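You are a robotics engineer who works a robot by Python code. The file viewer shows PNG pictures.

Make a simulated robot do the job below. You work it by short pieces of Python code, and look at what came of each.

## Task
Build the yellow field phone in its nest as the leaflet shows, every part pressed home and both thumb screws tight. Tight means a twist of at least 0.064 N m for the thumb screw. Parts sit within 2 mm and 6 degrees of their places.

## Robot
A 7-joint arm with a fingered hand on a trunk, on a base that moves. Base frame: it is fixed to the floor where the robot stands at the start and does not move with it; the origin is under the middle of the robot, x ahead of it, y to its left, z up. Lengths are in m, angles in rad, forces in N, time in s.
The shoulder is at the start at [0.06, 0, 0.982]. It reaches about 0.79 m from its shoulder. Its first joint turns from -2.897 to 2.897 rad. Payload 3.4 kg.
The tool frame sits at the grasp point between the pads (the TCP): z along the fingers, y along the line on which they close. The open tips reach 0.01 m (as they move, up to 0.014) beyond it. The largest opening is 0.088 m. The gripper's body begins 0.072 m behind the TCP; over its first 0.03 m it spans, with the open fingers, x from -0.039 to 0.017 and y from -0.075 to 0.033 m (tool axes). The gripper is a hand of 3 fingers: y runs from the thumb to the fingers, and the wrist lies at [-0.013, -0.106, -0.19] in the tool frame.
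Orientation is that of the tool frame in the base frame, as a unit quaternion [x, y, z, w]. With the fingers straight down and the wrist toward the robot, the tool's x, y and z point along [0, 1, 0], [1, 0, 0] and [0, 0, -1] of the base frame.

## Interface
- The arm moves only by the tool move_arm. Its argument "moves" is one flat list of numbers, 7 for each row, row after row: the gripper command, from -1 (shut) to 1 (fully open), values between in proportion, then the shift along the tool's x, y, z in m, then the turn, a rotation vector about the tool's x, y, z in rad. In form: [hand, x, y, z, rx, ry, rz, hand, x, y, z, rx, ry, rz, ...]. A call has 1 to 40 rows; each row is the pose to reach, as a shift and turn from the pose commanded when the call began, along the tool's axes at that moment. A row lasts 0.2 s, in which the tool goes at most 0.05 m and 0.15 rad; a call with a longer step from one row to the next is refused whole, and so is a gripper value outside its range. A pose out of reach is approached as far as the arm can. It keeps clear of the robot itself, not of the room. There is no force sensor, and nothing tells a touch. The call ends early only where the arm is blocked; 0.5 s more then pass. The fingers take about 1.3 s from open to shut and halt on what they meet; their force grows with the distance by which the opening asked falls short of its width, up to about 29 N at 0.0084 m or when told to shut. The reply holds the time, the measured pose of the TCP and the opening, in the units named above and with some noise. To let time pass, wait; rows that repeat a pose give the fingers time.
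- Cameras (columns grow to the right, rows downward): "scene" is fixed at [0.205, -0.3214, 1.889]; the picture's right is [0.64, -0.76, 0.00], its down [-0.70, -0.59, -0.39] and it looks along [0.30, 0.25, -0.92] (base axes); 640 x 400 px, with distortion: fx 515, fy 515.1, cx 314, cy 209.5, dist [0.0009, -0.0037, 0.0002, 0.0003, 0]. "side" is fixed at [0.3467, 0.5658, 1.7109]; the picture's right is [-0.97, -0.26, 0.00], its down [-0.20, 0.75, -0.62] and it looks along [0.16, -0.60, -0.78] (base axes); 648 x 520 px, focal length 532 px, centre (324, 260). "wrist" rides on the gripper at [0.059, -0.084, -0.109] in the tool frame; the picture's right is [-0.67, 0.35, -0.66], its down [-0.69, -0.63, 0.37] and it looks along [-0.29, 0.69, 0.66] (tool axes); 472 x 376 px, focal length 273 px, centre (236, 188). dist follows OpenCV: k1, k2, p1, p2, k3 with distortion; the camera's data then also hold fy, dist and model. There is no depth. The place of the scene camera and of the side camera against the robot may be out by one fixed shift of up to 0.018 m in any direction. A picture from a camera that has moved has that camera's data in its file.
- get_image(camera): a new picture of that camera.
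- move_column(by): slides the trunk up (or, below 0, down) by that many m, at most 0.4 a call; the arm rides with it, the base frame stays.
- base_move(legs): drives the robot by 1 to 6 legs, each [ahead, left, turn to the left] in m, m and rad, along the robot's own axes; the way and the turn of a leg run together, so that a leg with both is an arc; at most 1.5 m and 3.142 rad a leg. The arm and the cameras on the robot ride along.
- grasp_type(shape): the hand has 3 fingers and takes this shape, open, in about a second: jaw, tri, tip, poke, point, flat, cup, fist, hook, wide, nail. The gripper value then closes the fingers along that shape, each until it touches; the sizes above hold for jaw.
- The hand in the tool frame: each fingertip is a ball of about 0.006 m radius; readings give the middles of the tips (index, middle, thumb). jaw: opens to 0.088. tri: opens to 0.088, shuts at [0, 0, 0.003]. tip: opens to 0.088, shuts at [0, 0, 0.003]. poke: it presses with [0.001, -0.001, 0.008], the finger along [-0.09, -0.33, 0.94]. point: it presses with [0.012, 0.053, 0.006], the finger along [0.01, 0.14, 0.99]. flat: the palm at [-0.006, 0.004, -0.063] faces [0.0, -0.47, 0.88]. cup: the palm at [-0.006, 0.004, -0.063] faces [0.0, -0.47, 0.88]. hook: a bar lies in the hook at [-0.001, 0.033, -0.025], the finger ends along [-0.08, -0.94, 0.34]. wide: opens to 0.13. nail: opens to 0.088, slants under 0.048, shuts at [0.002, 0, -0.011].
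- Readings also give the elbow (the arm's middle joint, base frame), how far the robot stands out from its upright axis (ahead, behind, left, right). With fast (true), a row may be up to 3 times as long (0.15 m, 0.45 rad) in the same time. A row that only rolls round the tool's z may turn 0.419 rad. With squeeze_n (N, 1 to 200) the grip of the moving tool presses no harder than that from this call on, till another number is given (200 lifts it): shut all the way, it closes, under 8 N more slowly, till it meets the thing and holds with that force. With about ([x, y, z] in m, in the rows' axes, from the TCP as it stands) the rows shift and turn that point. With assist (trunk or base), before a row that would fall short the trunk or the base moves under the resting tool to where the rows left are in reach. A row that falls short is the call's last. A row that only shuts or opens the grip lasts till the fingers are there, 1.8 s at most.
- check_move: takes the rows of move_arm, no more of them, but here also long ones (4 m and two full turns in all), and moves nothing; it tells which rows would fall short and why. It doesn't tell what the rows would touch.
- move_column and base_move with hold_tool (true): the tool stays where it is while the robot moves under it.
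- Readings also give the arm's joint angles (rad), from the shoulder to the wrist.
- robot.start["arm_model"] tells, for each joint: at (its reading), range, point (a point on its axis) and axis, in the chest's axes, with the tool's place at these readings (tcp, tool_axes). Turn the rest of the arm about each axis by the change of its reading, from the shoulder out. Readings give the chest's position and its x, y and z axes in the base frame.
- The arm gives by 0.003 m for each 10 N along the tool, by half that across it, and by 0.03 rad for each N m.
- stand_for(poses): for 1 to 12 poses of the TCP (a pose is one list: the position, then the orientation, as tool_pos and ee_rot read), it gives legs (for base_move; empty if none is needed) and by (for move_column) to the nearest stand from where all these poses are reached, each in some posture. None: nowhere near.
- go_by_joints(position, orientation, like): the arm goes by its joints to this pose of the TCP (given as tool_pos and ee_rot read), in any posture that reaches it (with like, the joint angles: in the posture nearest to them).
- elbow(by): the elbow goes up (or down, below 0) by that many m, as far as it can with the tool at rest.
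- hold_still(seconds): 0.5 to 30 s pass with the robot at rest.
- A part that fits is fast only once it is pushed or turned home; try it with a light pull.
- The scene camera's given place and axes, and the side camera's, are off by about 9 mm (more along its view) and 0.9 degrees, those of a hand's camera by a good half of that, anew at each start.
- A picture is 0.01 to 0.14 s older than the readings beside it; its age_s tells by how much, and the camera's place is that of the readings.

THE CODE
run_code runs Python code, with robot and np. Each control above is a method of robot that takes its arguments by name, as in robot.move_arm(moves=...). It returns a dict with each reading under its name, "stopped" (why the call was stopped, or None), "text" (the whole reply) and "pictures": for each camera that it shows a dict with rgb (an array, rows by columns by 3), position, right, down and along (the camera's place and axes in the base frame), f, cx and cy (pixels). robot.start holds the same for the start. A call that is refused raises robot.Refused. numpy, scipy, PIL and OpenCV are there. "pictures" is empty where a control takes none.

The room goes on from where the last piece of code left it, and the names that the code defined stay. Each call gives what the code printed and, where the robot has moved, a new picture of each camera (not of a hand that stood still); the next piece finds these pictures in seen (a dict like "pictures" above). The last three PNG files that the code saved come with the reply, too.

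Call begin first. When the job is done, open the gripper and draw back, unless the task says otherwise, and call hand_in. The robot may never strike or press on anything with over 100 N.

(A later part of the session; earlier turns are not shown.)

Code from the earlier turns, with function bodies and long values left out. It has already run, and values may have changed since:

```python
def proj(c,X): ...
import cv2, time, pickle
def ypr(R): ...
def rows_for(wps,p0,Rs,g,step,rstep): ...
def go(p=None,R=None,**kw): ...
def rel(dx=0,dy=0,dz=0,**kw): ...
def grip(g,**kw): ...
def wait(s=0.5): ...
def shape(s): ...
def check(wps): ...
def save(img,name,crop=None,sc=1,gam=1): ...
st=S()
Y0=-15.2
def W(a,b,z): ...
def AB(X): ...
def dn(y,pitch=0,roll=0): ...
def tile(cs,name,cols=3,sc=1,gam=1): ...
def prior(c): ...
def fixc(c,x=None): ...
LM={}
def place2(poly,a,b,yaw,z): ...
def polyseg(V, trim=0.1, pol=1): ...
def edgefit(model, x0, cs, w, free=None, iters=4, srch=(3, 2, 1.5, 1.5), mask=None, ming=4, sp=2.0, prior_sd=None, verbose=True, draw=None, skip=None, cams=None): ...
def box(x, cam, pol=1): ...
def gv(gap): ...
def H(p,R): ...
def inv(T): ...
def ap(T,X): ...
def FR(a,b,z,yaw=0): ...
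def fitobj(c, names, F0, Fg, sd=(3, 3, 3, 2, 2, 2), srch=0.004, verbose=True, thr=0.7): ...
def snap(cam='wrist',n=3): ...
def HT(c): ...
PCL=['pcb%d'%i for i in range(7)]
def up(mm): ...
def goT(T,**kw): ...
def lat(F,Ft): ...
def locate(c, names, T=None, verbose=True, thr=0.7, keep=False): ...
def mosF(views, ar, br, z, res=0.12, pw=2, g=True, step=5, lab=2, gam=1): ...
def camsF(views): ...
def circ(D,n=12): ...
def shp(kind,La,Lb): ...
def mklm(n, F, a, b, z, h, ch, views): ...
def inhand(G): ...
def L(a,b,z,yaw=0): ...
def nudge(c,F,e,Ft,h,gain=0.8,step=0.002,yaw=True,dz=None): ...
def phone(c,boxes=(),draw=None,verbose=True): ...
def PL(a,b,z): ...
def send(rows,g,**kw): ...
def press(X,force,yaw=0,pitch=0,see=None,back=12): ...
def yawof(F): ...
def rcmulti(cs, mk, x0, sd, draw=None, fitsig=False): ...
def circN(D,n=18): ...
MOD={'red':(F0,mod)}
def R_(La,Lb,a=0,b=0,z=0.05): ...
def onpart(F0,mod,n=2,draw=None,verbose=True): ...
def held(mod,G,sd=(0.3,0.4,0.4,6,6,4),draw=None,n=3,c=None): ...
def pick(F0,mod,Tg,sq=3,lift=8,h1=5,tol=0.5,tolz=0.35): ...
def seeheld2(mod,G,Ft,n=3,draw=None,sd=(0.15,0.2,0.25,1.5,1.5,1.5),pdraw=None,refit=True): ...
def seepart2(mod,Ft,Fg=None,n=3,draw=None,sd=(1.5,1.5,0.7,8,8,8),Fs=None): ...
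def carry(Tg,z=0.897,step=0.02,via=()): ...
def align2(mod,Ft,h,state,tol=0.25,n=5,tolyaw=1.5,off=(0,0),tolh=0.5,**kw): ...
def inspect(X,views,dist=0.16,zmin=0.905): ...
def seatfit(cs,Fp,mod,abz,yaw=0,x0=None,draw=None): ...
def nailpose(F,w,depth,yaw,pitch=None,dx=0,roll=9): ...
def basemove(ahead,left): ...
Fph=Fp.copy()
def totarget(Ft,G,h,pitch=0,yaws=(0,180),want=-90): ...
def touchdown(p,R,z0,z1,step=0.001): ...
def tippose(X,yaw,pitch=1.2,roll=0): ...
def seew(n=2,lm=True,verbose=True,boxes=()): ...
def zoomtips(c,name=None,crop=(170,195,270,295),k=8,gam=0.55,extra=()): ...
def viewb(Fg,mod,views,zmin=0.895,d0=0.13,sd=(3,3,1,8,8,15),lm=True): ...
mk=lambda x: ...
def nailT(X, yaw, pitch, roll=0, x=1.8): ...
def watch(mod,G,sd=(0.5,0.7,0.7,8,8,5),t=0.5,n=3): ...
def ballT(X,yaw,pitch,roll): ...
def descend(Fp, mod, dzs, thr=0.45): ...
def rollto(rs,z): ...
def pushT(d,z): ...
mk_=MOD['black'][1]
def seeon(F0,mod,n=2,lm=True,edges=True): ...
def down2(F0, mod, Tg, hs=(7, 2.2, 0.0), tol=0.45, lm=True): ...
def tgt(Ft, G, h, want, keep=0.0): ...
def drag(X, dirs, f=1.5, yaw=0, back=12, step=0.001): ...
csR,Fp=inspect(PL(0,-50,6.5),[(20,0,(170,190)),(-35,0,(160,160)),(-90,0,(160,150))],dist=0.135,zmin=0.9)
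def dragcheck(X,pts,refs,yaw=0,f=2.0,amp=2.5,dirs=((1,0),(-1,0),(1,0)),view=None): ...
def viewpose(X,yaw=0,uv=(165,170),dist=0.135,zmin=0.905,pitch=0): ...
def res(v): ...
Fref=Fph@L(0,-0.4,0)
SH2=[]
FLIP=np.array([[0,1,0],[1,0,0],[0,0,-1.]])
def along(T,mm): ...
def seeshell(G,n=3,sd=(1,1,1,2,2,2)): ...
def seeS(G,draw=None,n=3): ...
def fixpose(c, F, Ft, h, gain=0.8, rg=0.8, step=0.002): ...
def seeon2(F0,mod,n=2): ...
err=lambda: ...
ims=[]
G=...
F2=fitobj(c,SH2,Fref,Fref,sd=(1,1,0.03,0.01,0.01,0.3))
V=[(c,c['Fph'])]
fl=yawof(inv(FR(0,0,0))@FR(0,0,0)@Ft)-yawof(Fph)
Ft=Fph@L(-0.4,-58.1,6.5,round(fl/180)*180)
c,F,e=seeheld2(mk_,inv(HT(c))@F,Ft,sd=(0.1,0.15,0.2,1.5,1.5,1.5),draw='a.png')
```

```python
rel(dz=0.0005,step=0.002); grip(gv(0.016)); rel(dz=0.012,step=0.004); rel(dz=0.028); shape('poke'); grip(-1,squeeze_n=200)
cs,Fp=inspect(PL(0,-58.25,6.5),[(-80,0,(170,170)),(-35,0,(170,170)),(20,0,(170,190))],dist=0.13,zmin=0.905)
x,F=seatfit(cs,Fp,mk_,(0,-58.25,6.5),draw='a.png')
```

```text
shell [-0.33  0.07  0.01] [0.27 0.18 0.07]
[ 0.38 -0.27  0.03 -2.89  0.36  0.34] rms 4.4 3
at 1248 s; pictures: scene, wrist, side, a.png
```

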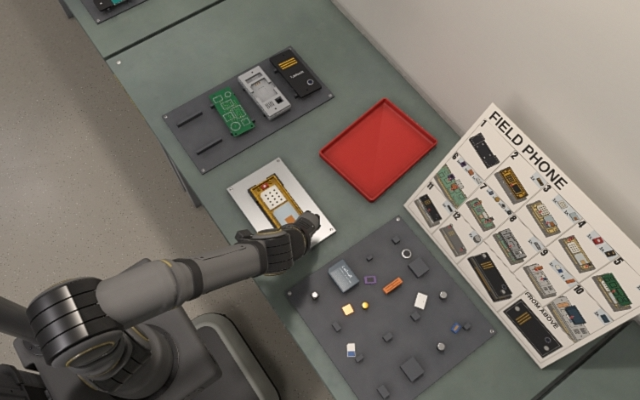

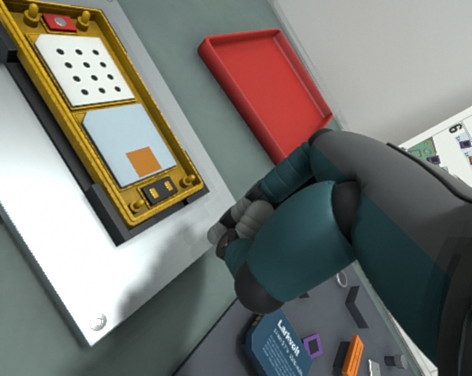

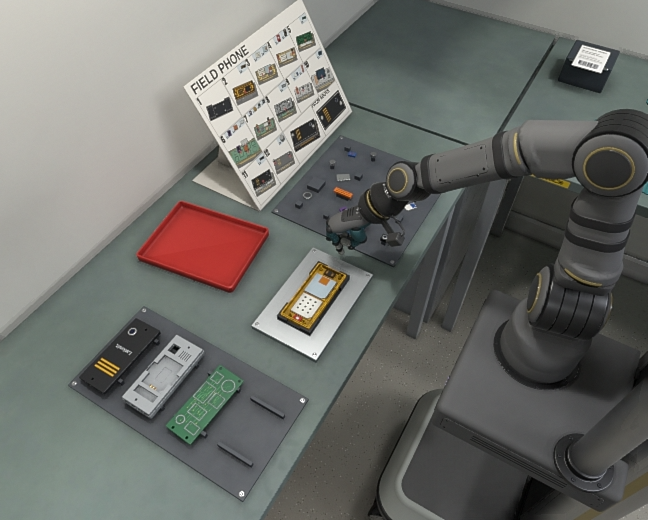

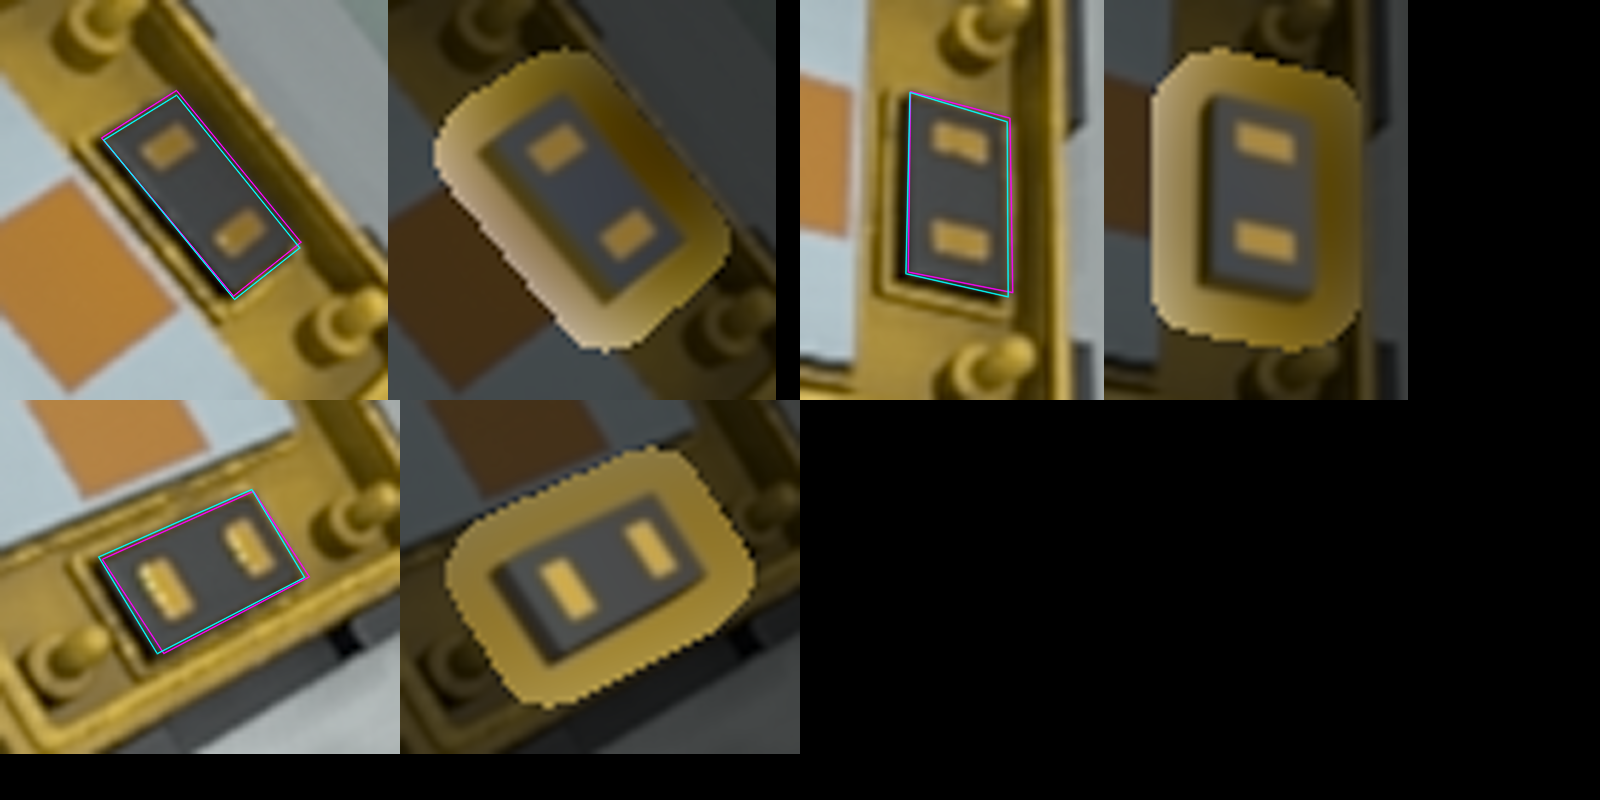

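```python
st.ph_top=0.8692+0.013
def path(wps,g=None,step=0.035,rstep=0.12,hold=0,guard=True,**kw):
    g=st.g if g is None else g
    wps=[(np.array(q,float),Q) for q,Q in wps]
    rows=rows_for(wps,st.p,st.R,g,step,rstep)
    if guard:
        off={'nail':0.003,'fist':0.008}.get(st.last['shape'],-0.010); p=st.p
        for q,Q in rows:
            for t in (0.33,0.66,1):
                a,b,z=AB(p+(q-p)*t); top=st.ph_top if (0.435<a<0.53 and 0.052<b<0.227) else 0.8755 if (b<-0.02 or b>0.33) else 0.862
                if np.linalg.norm((q-p)[:2])>0.0045 and z+off<top: raise RuntimeError('guard: fast sideways row too low at %s'%(AB(q)*1e3).round(1))
            p=q
    rows+= [rows[-1]]*hold
    return send(rows,g,**kw)
for X in (PL(-1.5,-58.4,6.5),PL(-1.5,-22,6.4),PL(-1.5,28,5.6)):
    go(np.r_[X[:2],0.905],dn(0)); c=press(X,30); rel(dz=0.01)
csR,Fp=inspect(PL(0,-50,6.5),[(20,0,(170,190)),(-35,0,(160,160)),(-85,0,(160,150))],dist=0.135,zmin=0.905)
x,F=seatfit(csR,Fp,mk_,(0,-58.25,6.5))
csL,Fp2=inspect(PL(0,50,6.5),[(-60,0,(150,150)),(-20,0,(160,160)),(20,0,(170,170)),(60,0,(180,150))],dist=0.135,zmin=0.905)
x,F=seatfit(csL,Fp2,MOD['red'][1],(0,60,6.5))
save(mosF([(c,c['Fph']) for c in csR+csL[1:]],(-36,36),(-75,75),6.5,res=0.11,gam=0.8),'a.png')
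```

```text
pressed: tip at [  2.19 -58.34   5.9 ] force 28 N
  pressed: tip at [  0.01 -20.99   3.89] force 22 N
  pressed: tip at [ 0.52 28.54  5.11] force 28 N
  shell [-0.03 -0.05  0.01] [0.2  0.3  0.04]
[ 0.15  0.11 -0.07 -4.09  0.84 -1.11] rms 4.2 3
  shell [ 0.1  -0.28 -0.05] [0.29 0.44 0.11]
[ 0.19  0.06  0.13  1.27  0.12 -0.26] rms 5.1 4
at 1295 s; pictures: scene, wrist, side, a.png
```

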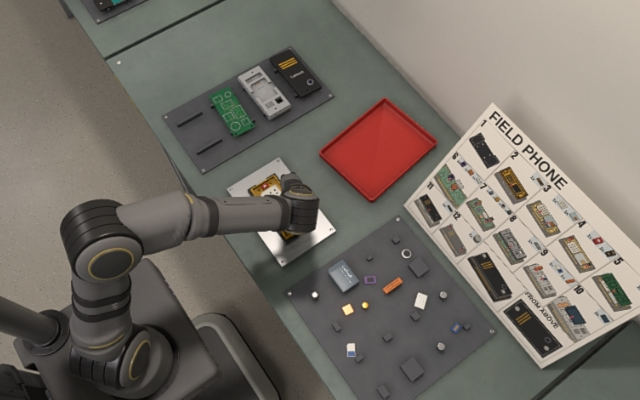

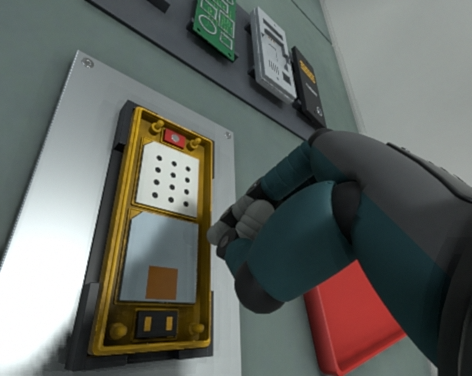

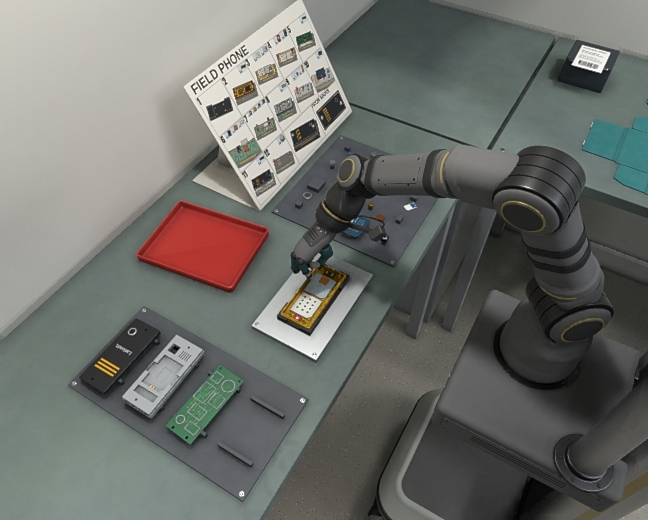

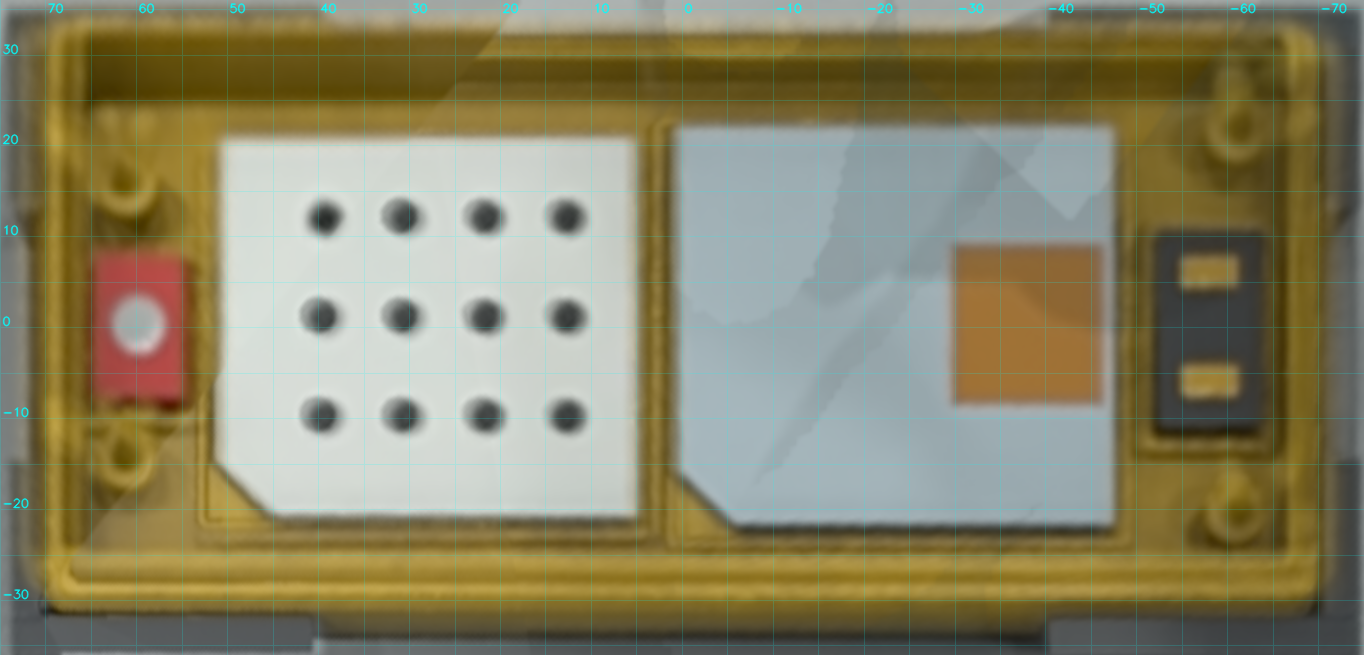

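```python
print(PCL,[ (n,(AB(LM[n]['X'])*1e3).round(1)) for n in PCL])
go(np.r_[st.p[:2],0.93]); csP=[]
for X,y,uv in ((W(0.527,0.385,0.869),40,(165,170)),(W(0.527,0.445,0.869),40,(165,170)),(W(0.527,0.415,0.869),75,(150,170)),(W(0.527,0.445,0.869),5,(165,170)),(W(0.527,0.385,0.869),5,(165,170)),(W(0.527,0.41,0.869),-30,(160,160))):
    p=viewpose(X,y,uv,0.14,zmin=0.915); t=check([(p,dn(y))])
    if not t.startswith('every'): print(y,t[:140]); continue
    go(p,dn(y)); wait(0.5); c=snap(n=4); locate(c,PCL); csP.append(c)
Fp0=FR(527,415,869.3,-3)
save(mosF([(c,Fp0) for c in csP],(-36,36),(-76,76),0,res=0.11,gam=0.8),'a.png')
tile([c['rgb'] for c in csP],'b.png',cols=3)
```

```text
['pcb0', 'pcb1', 'pcb2', 'pcb3', 'pcb4', 'pcb5', 'pcb6'] [('pcb0', array([545.3, 457.2, 869.6])), ('pcb1', array([519.1, 460.5, 869.5])), ('pcb2', array([530.6, 433.8, 869.3])), ('pcb3', array([539.8, 400.1, 869.3])), ('pcb4', array([514.1, 402. , 869.5])), ('pcb5', array([538.2, 367.9, 869.7])), ('pcb6', array([513. , 370.4, 869.7]))]
  hand abz [527.07 325.06 915.22] vs cmd [ 1.    0.61 -1.49] vs read [-0.  -0.1 -0.5] rot [-0.07 -0.33 -0.3 ] pcb0 pcb1 pcb2 pcb3 pcb4 pcb5 pcb6
  hand abz [527.6  384.07 915.17] vs cmd [ 1.54 -0.39 -1.54] vs read [-0.5 -0.7  0.5] rot [-0.13 -0.31 -0.25] pcb0 pcb1 pcb2 pcb4 pcb5 pcb6
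  hand abz [571.5  371.68 914.97] vs cmd [ 1.09  0.   -1.55] vs read [-0.4  0.   0.6] rot [-0.34 -0.15 -0.23] pcb0 pcb1 pcb2 pcb3 pcb4 pcb5 pcb6
  hand abz [492.18 396.04 915.53] vs cmd [ 0.68  0.09 -1.18] vs read [-0.2 -0.5 -0. ] rot [-0.17 -0.03 -0.26] pcb0 pcb1 pcb2 pcb4
  hand abz [492.15 335.99 915.7 ] vs cmd [ 0.64  0.05 -1.01] vs read [-0.8 -0.5  0. ] rot [-0.2   0.   -0.24] pcb0 pcb1 pcb2 pcb3 pcb4 pcb5 pcb6
  hand abz [464.66 384.79 913.7 ] vs cmd [ 0.48 -0.23 -1.59] vs read [-0.8  0.3 -0.1] rot [-0.3   0.02 -0.15] pcb0 pcb1 pcb2 pcb3 pcb4 pcb5 pcb6
at 1309 s; pictures: scene, wrist, side, a.png, b.png
```

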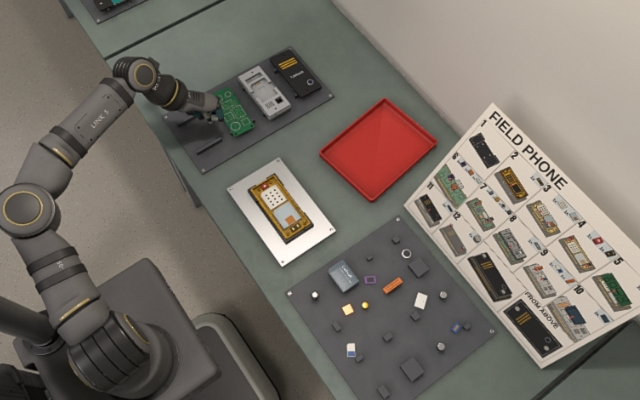

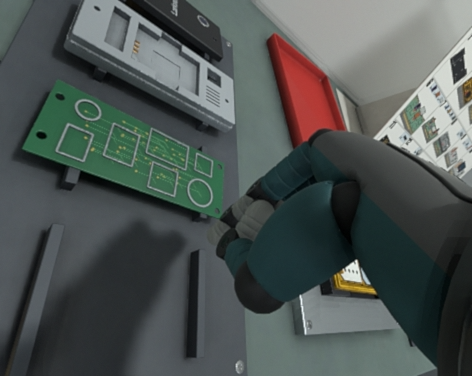

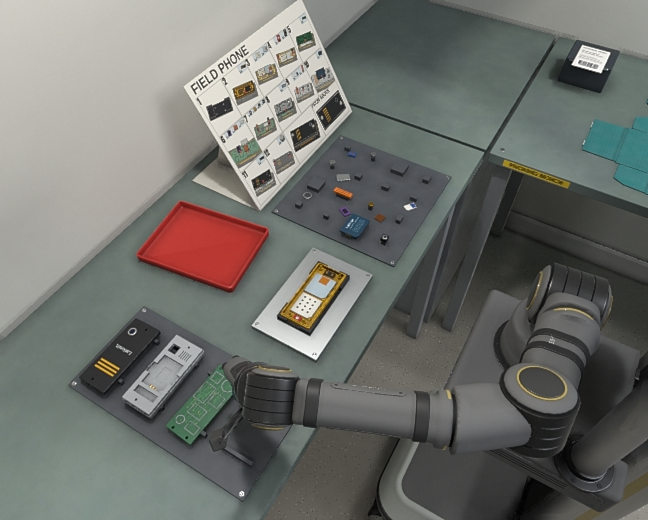

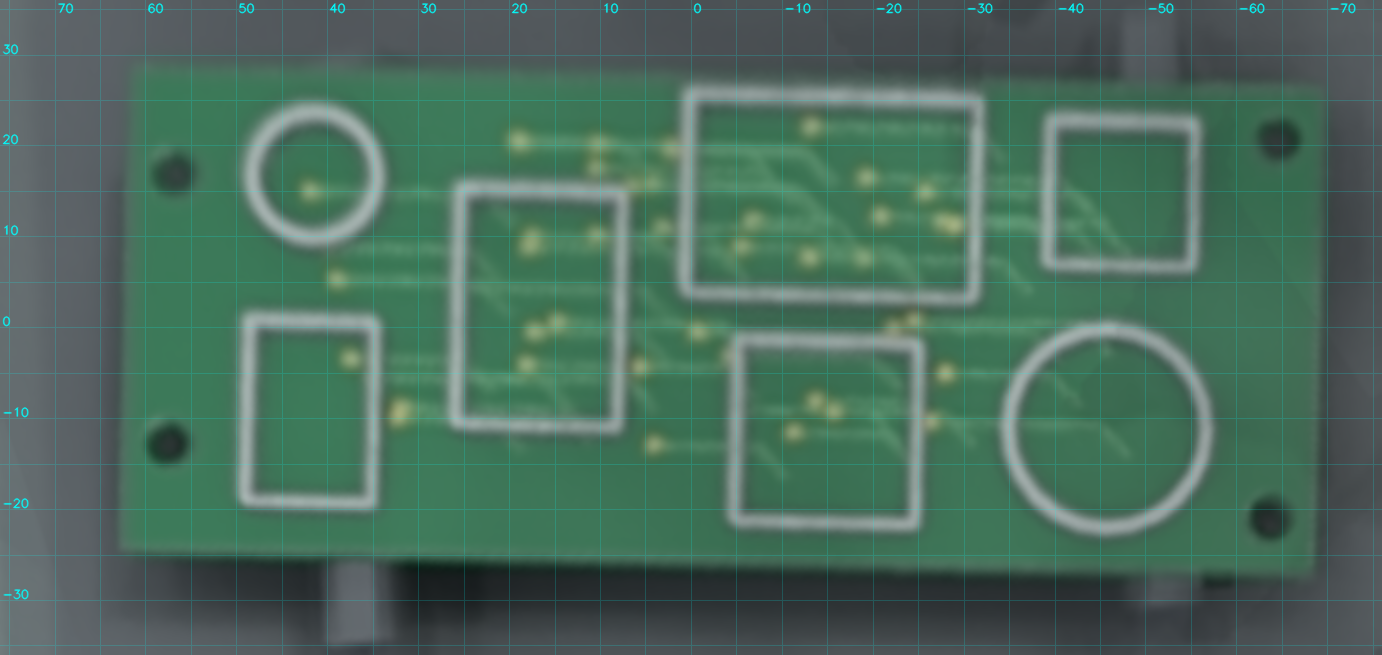

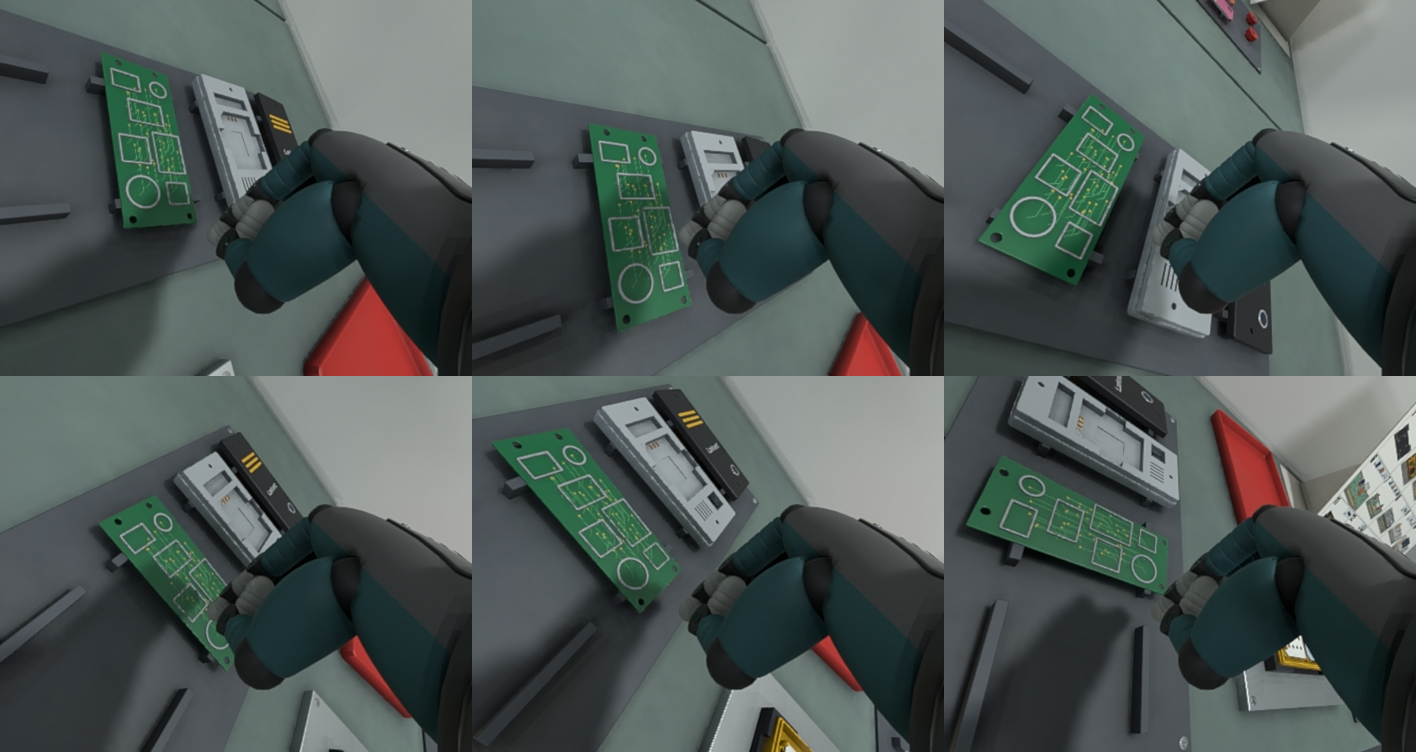

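```python
GR=(-1,1,0)
xb,o=edgefit(box,[527.5,411.7,-4,53.2,131.2,868.2,866.4],csP,GR,srch=(3,2,1.5,1.5),ming=3,draw='b.png')
Fpc=FR(xb[0],xb[1],xb[5],xb[2]); VP=[(c,Fpc) for c in csP]; cams=camsF(VP)
HOL=[]
for a_,b_ in ((15,60.5),(-15,60.5),(21,-60.5),(-21,-60.5)):
    m=lambda x,cam: polyseg(place2(circ(x[3]),*x[:3],x[5]),0.02,-1)
    x,_=edgefit(m,[a_,b_,0,5,5,0],csP,GR,cams=cams,free=[0,1,3,5],sp=1.0,ming=3,prior_sd=[2,2,1,2,2,1]); HOL.append(x)
def ringm(kind):
    def m(x,cam):
        out=polyseg(place2(shp(kind,x[3]+x[6],x[4]+x[6]),*x[:3],x[5]),0.02 if kind=='o' else 0.12,1)
        return out+polyseg(place2(shp(kind,x[3]-x[6],x[4]-x[6]),*x[:3],x[5]),0.02 if kind=='o' else 0.12,-1)
    return m
SOC={}
for n,kind,La,Lb,k in (('gold','o',14,14,0),('blue','r',20,14,1),('purple','r',26,18,2),('shield','r',22,32,3),('copper','r',20,20,4),('camera','r',16,16,5),('speaker','o',22,22,6)):
    a_,b_,z_=ap(inv(Fpc),LM['pcb%d'%k]['X'])*1e3; print(n,end=' ')
    x,_=edgefit(ringm(kind),[a_,b_,0,La,Lb,1.2,1.4],csP,(1,0,0),cams=cams,free=[0,1,3,5,6] if kind=='o' else [0,1,3,4,5,6],sp=1.5,ming=5,srch=(2,1.5,1.2,1.2),prior_sd=[2,2,1,2,2,1,1]); SOC[n]=(kind,x)
ims=[]
for c in csP[1:4]+csP[5:]:
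    u=proj(fixc(c),ap(Fpc,[0,-0.03,0])).astype(int); ims.append(cv2.resize(c['rgb'][max(u[1]-50,0):u[1]+50,u[0]-55:u[0]+55],None,fx=5,fy=5,interpolation=cv2.INTER_CUBIC))
tile(ims,'a.png',cols=2,gam=0.8)
```

```text
[528.53 411.76  -4.21  53.82 131.45 867.94 867.17] n 1067 mad 0.13 inl 0.94
[14.9  60.76  0.    4.29  5.   -0.14] n 76 mad 0.1 inl 1.0
[-14.99  60.77   0.     4.21   5.    -0.12] n 83 mad 0.13 inl 1.0
[ 20.88 -60.77   0.     4.32   5.    -0.17] n 65 mad 0.1 inl 0.95
[-21.01 -60.86   0.     4.38   5.    -0.09] n 91 mad 0.15 inl 0.95
gold [13.92 44.78  0.   13.66 14.    1.77  2.07] n 347 mad 0.16 inl 0.99
blue [-12.01  46.24   0.    19.86  10.91   1.63   1.79] n 366 mad 0.18 inl 0.97
purple [-0.11 19.85  0.   25.81 17.84  1.74  1.83] n 677 mad 0.15 inl 1.0
shield [ 12.84 -12.07   0.    21.87  31.78   1.73   1.87] n 785 mad 0.15 inl 0.99
copper [-13.04 -12.03   0.    19.96  19.89   1.67   1.75] n 656 mad 0.14 inl 0.98
camera [ 13.79 -43.93   0.    15.8   15.92   1.76   1.75] n 404 mad 0.15 inl 0.98
speaker [-12.03 -42.91   0.    21.69  22.     1.78   1.76] n 655 mad 0.17 inl 0.99
at 1309 s; pictures: b.png, a.png
```

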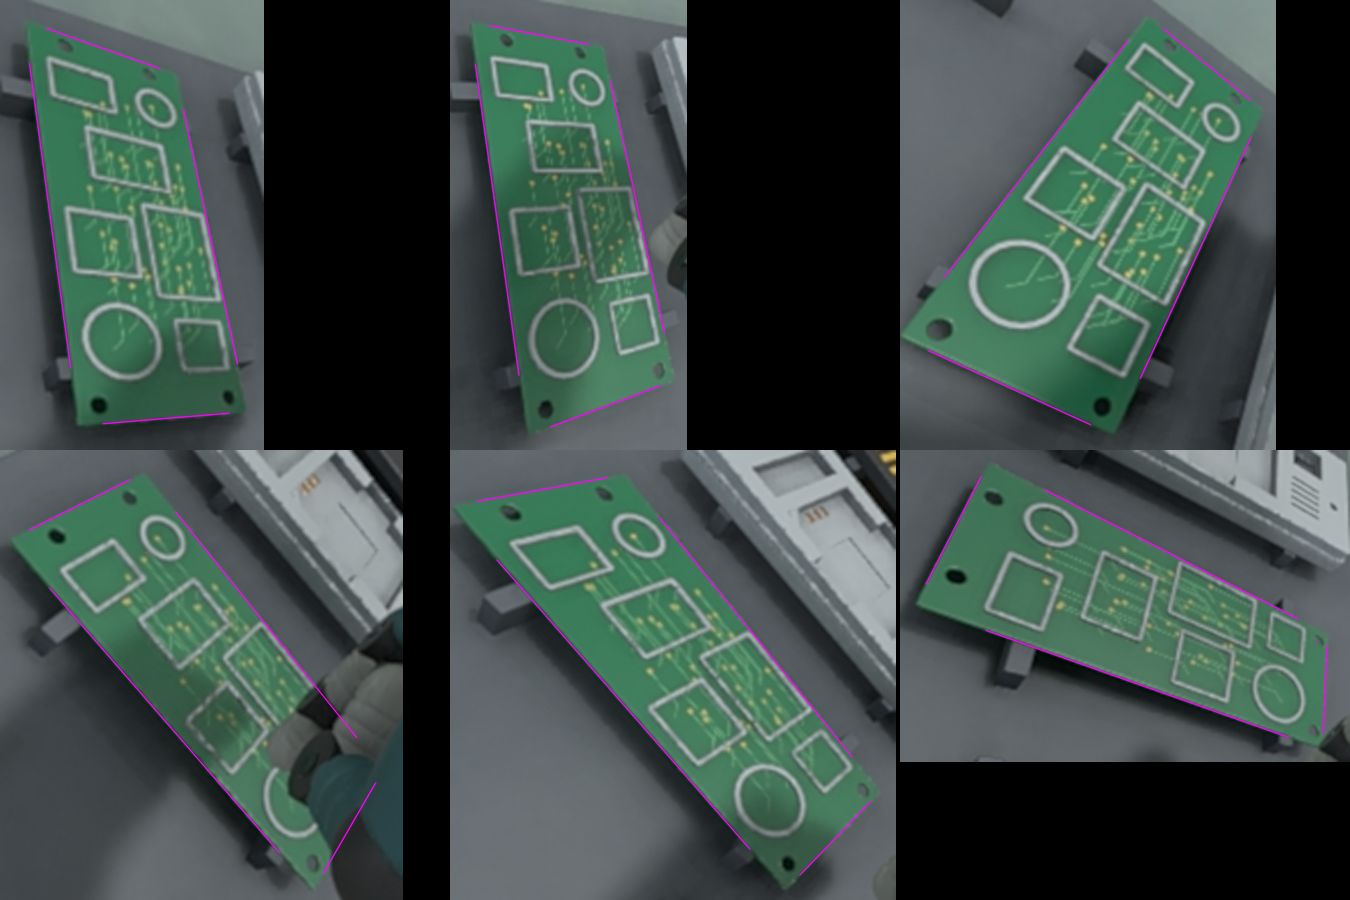

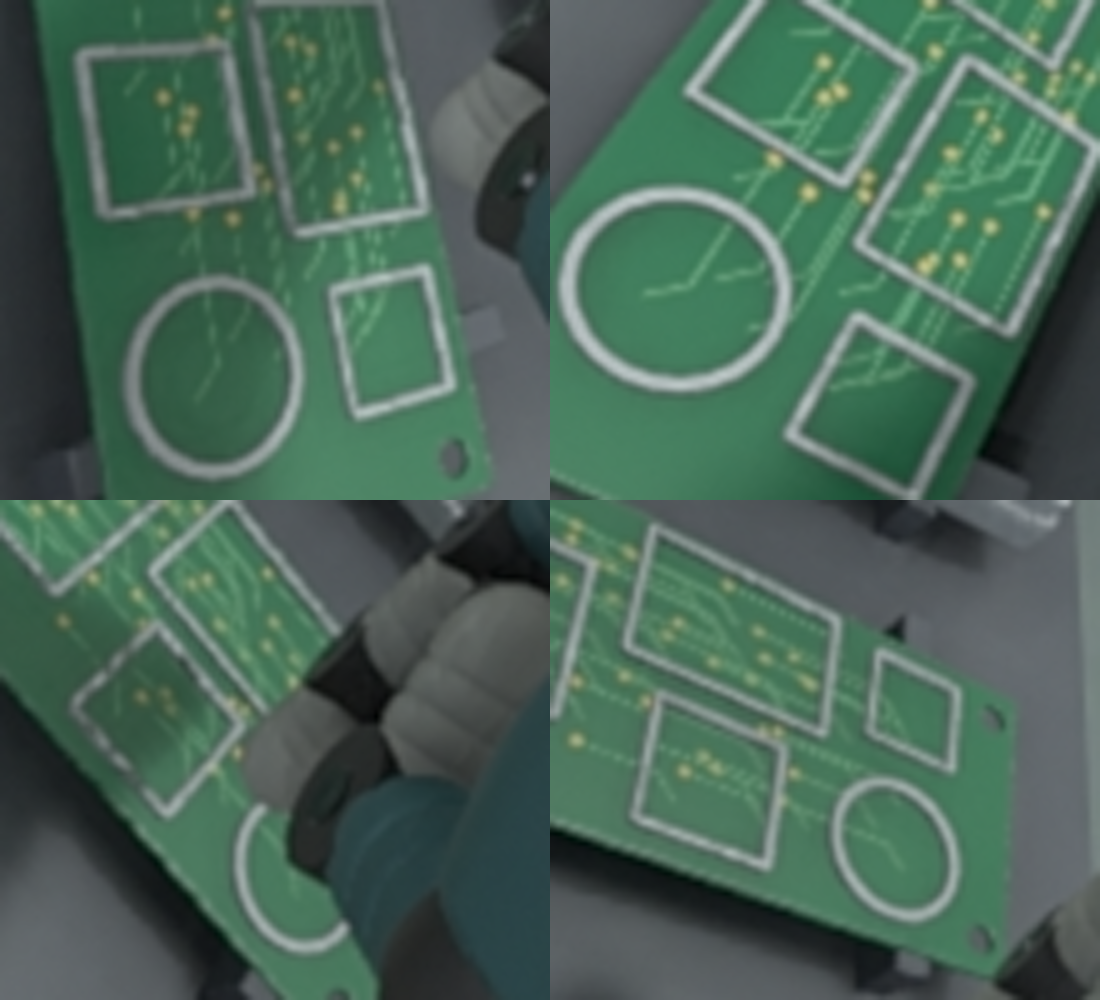

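```python
x,_=edgefit(ringm('r'),[-12,45,0,20,14,1.7,1.8],csP,(1,0,0),cams=cams,free=[0,1,3,4,5,6],sp=1.5,ming=5,srch=(2,1.5,1.2,1.2),prior_sd=[2,2,1,2,2,1,1]); SOC['blue']=('r',x)
def postview(c,a,b,zs=7.9,zt=13.0,k=14,h=16):
    f=fixc(c); F=c['Fph']; u=proj(f,ap(F,np.array([a,b,8.5])/1e3)).astype(int)
    if min(u)<h or u[0]>472-h or u[1]>376-h: return np.zeros((2*h*k,2*h*k,3),np.uint8)
    im=cv2.resize(c['rgb'][u[1]-h:u[1]+h,u[0]-h:u[0]+h].astype(np.float32),None,fx=k,fy=k,interpolation=cv2.INTER_CUBIC)
    im=np.ascontiguousarray((255*(im.clip(0,255)/255)**0.7).astype(np.uint8))
    for D,z,col in ((7,zs,(255,0,255)),(7,2.5,(0,255,255))):
        uv=proj(f,ap(F,np.c_[circ(D,24)+[a,b],np.full(24,z)]/1e3)); cv2.polylines(im,[(((uv-u+h)*k-0.5)*16).astype(np.int32)],True,col,1,cv2.LINE_AA,4)
    for z in (10,11,12,13,14,15):
        uv=(proj(f,ap(F,np.array([a,b,z])/1e3))-u+h)*k; cv2.circle(im,(int(uv[0]),int(uv[1])),2,(255,0,0) if z!=12 else (0,0,255),-1)
    return im
tile([postview(c,-21,-60.7) for c in csR]+[postview(csR[2],21,-60.7)]+[postview(c,-15,60.7) for c in csL],'a.png',cols=4)
```

```text
[-12.04  44.76   0.    19.86  13.85   1.68   1.73] n 556 mad 0.18 inl 0.99
at 1309 s; pictures: a.png
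```

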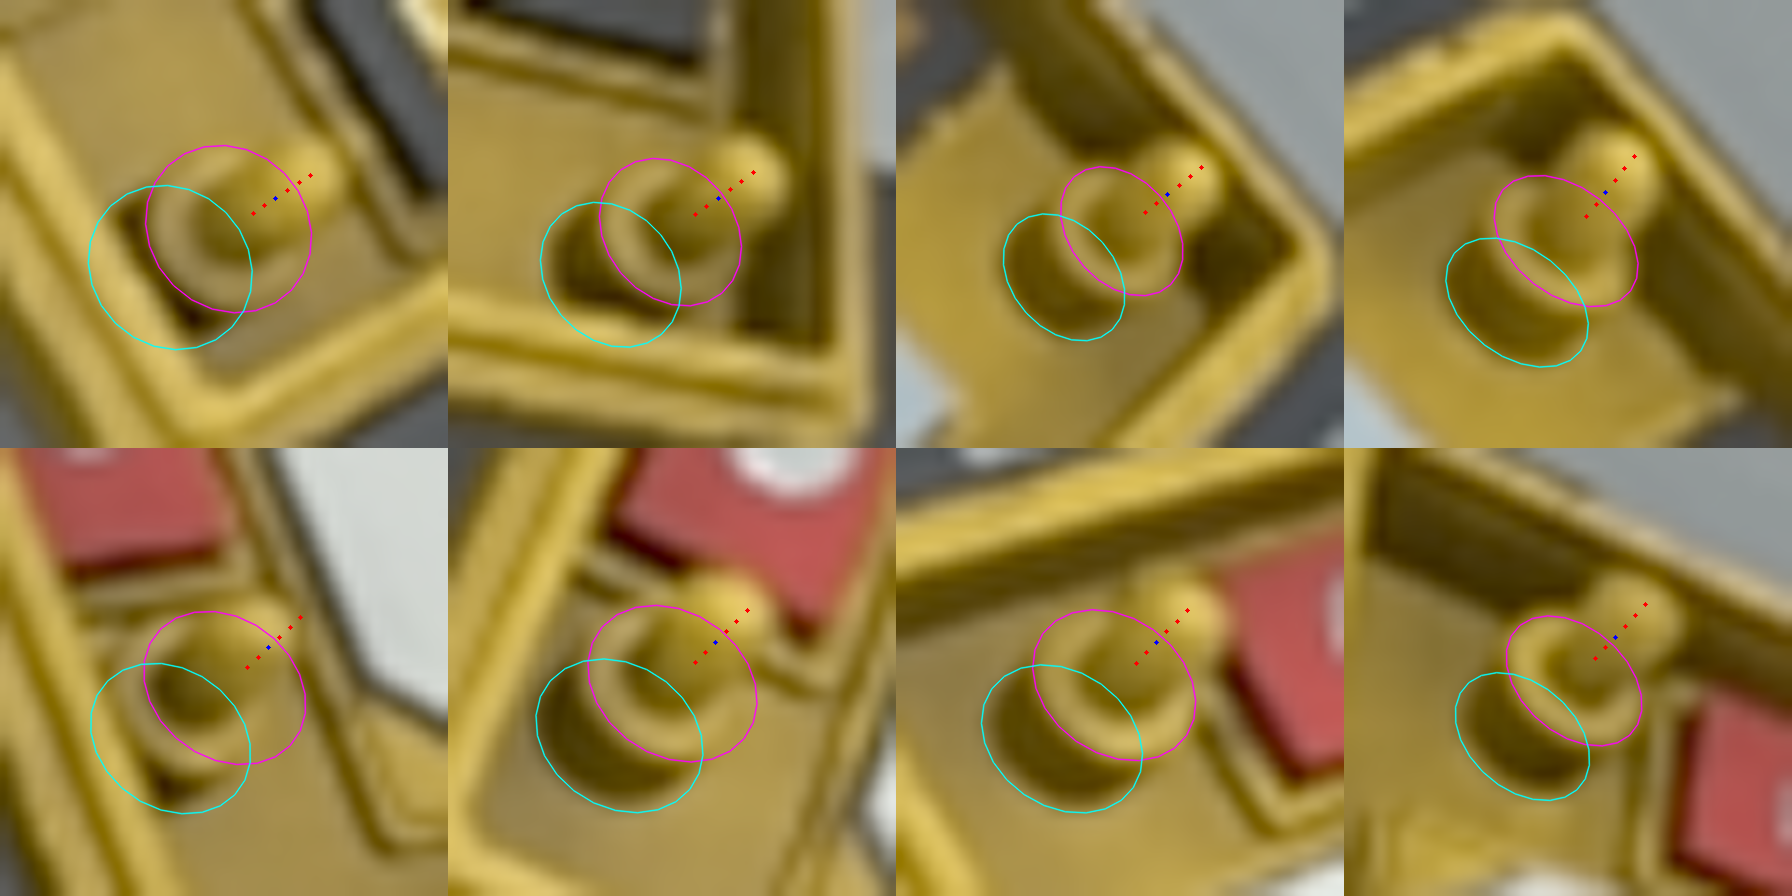

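```python
st.ph_top=0.8692+0.016
Fpc=FR(528.5,411.76,867.95,-4.21)
PCN=[]
for n,(kind,x) in SOC.items():
    PCN.append(mklm('pn_'+n,Fpc,x[0],x[1],1.5,max(x[3],x[4])/2+2,0,csP))
for i,(a_,b_) in enumerate(((15,60.77),(-15,60.77),(21,-60.8),(-21,-60.8))): pass
go(np.r_[st.p[:2],0.93]); shape('jaw'); grip(gv(0.066),squeeze_n=8)
Gp=inv(H(np.array([0,0.001,0.0040]),FLIP)); Tg=Fpc@inv(Gp)
go(np.r_[Tg[:2,3],0.915],Tg[:3,:3]); goT(up(16)@Tg,step=0.012)
def seeP(F,sd=(1,1,0.6,0.1,0.1,0.2),n=3):
    wait(0.5); c=snap(n=n); F2=fitobj(c,PCN,Fpc,F,sd=sd,verbose=False); G=inv(HT(c))@F2
    print(' ',inhand(G),'yaw %.2f'%np.degrees(np.arctan2(G[0,0],G[1,0])),'gap',st.last['finger_gap'],(c['tips']*1e3).round(1).tolist()); return c,F2,G
c,F,G=seeP(Fpc)
go(st.p+(HT(c)@G@inv(Gp))[:3,3]-HT(c)[:3,3]+[0,0,0.004],step=0.004); c,F,G=seeP(Fpc)
go(st.p+(HT(c)@G@inv(Gp))[:3,3]-HT(c)[:3,3],step=0.003); c,F,G=seeP(Fpc)
save(c,'a.png',sc=2,gam=0.8)
```

```text
in hand xyz [ 0.07 -1.1  18.82] tilt about y -0.0 about x 0.4 yaw 0.26 gap 0.066 [[5.2, 39.2, 2.7], [-9.3, 39.7, 2.6], [-0.6, -40.2, 2.7]]
  in hand xyz [-1.17  0.39  8.13] tilt about y -0.0 about x 0.3 yaw 0.24 gap 0.066 [[5.2, 39.2, 2.7], [-9.3, 39.7, 2.6], [-0.6, -40.2, 2.7]]
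  in hand xyz [-1.65 -0.45  3.73] tilt about y -0.0 about x 0.3 yaw 0.21 gap 0.066 [[5.2, 39.2, 2.7], [-9.3, 39.7, 2.6], [-0.6, -40.2, 2.7]]
at 1318 s; pictures: scene, wrist, side, a.png
```

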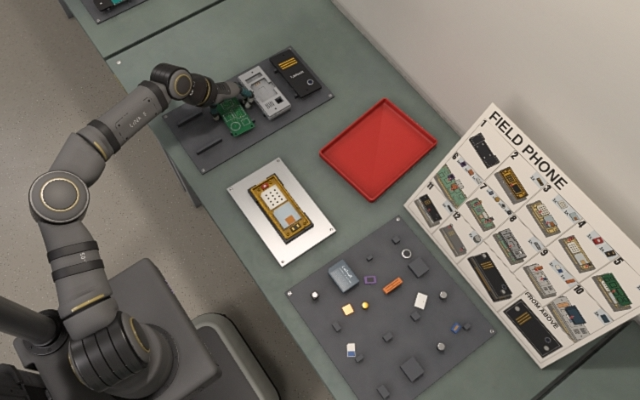

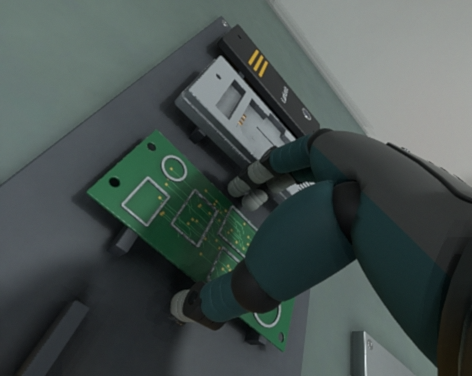

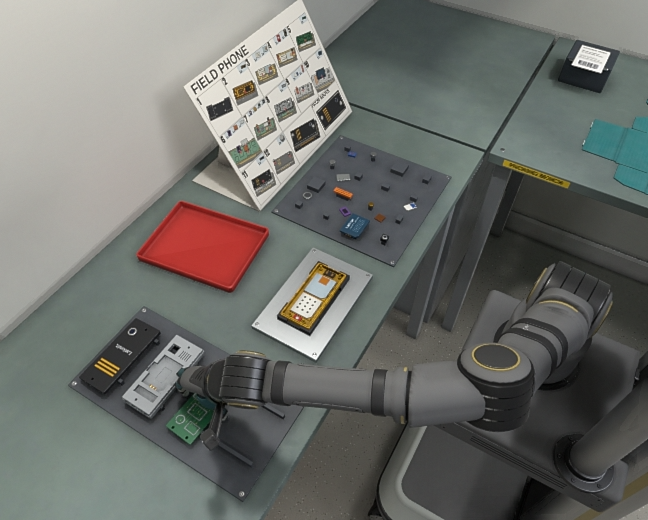

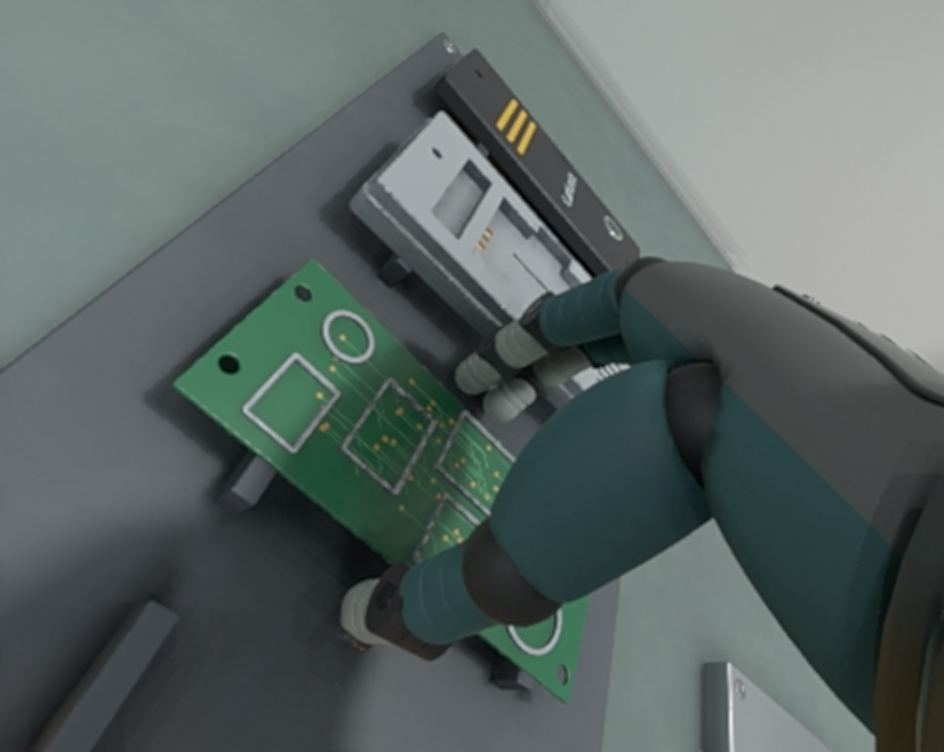

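```python
grip(-1,squeeze_n=8); c,F,G=seeP(HT(c)@G,sd=(2,2,0.4,1,1,2))
rel(dz=0.006,step=0.003); wait(0.5); c=snap(n=1); c,F,G=seeP(HT(c)@G,sd=(1,1,1,3,3,1))
wait(3); c,F,G=seeP(HT(c)@G,sd=(1,1,1,3,3,1))
save(c,'a.png',sc=2,gam=0.8)
```

```text
in hand xyz [-1.53 -0.65  3.89] tilt about y -0.1 about x -0.2 yaw -0.07 gap 0.0489 [[5.3, 30.0, 3.2], [-8.6, 30.0, 3.2], [0.1, -31.8, 3.5]]
  in hand xyz [-1.56 -0.49  4.23] tilt about y 0.4 about x -0.5 yaw -0.06 gap 0.0489 [[5.3, 30.0, 3.2], [-8.6, 30.0, 3.2], [0.1, -31.8, 3.5]]
  in hand xyz [-1.58 -0.41  4.33] tilt about y 0.4 about x -0.6 yaw -0.05 gap 0.0489 [[5.3, 30.0, 3.2], [-8.6, 30.0, 3.2], [0.1, -31.8, 3.5]]
at 1325 s; pictures: scene, wrist, side, a.png
```

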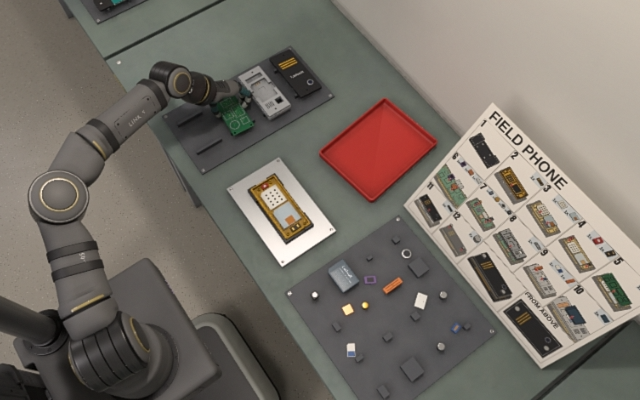

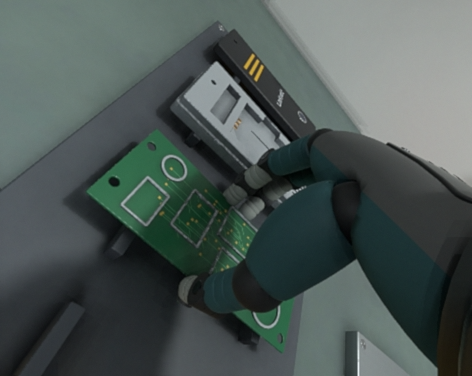

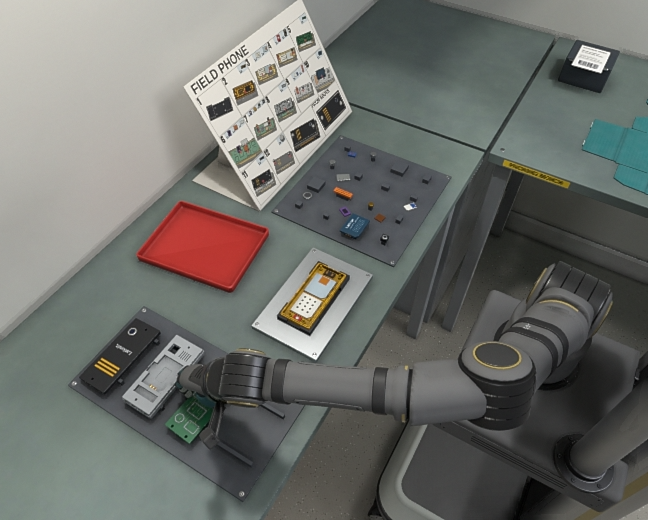

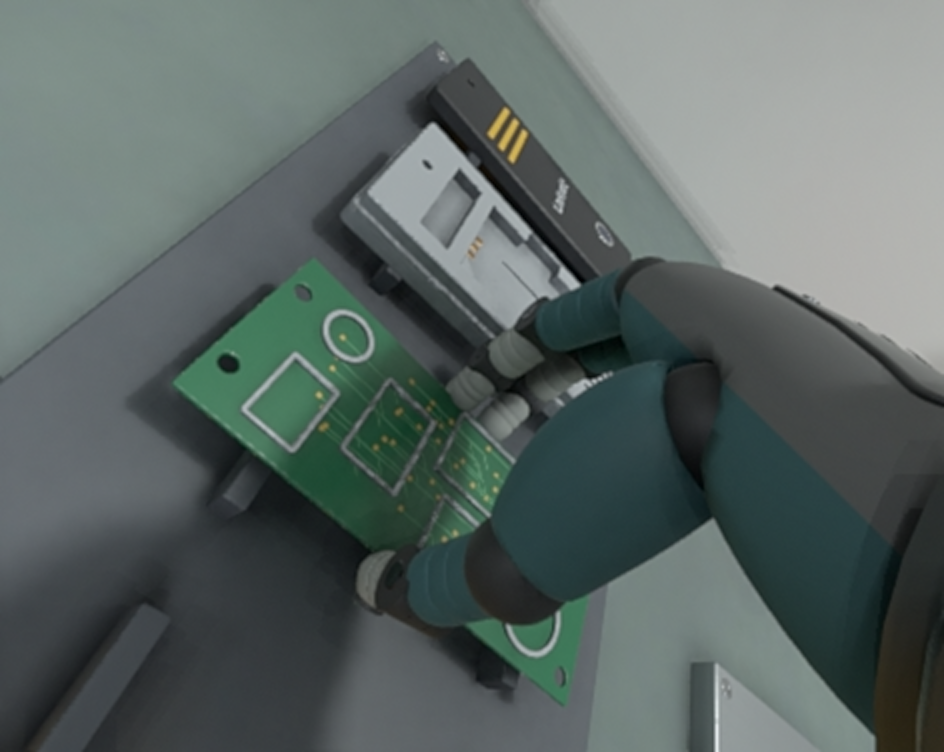

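```python
Ftp=Fph@L(0,0,9.5); G0=G.copy()
# keep the depth found at the pick
dv=(G[:3,3]-np.array([0.059,-0.084,-0.109])); G0[:3,3]-=dv/dv[2]*0.0004
Tg=up(11)@Ftp@inv(G0); carry(Tg,z=0.905,step=0.018)
def seePP(G,draw=None,n=3,sd=(0.15,0.15,0.1,0.5,0.3,0.5)):
    wait(0.5); c=snap(n=n); phone(c,boxes=[(HT(c)@G,54,132,-1.6,1.8)],verbose=False,draw=draw)
    F=fitobj(c,PCN,Fpc,HT(c)@G,sd=sd,verbose=False); Ft=c['Fph']@L(0,0,9.5); e=lat(F,Ft)
    print('  e',e.round(2),'shell',lat(c['Fph'],Fph)[[0,1,5]].round(2),np.round(st.fq,2),'h-cmd',(AB(c['P']-c['cp'])*1e3).round(1),'h-read',(AB(c['P']-prior(c)[0])*1e3).round(1),(inv(HT(c))@F)[:3,3].round(5)*1e3); return c,F,e,Ft
c,F,e,Ft=seePP(G0,draw='a.png')
```

```text
fitobj: nothing seen
Traceback (most recent call last):
  File "code160", line 9, in <module>
    c,F,e,Ft=seePP(G0,draw='a.png')
             ~~~~~^^^^^^^^^^^^^^^^^
  File "code160", line 7, in seePP
    F=fitobj(c,PCN,Fpc,HT(c)@G,sd=sd,verbose=False); Ft=c['Fph']@L(0,0,9.5); e=lat(F,Ft)
                                                                               ~~~^^^^^^
  File "code34", line 4, in lat
    def lat(F,Ft): d=inv(Ft)@F; return np.r_[d[:3,3]*1000,np.degrees(Rot.from_matrix(d[:3,:3]).as_rotvec())]
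                     ~~~~~~~^~
ValueError: matmul: Input operand 1 does not have enough dimensions (has 0, gufunc core with signature (n?,k),(k,m?)->(n?,m?) requires 1)
at 1332 s; pictures: scene, wrist, side, aw.png, a.png
```

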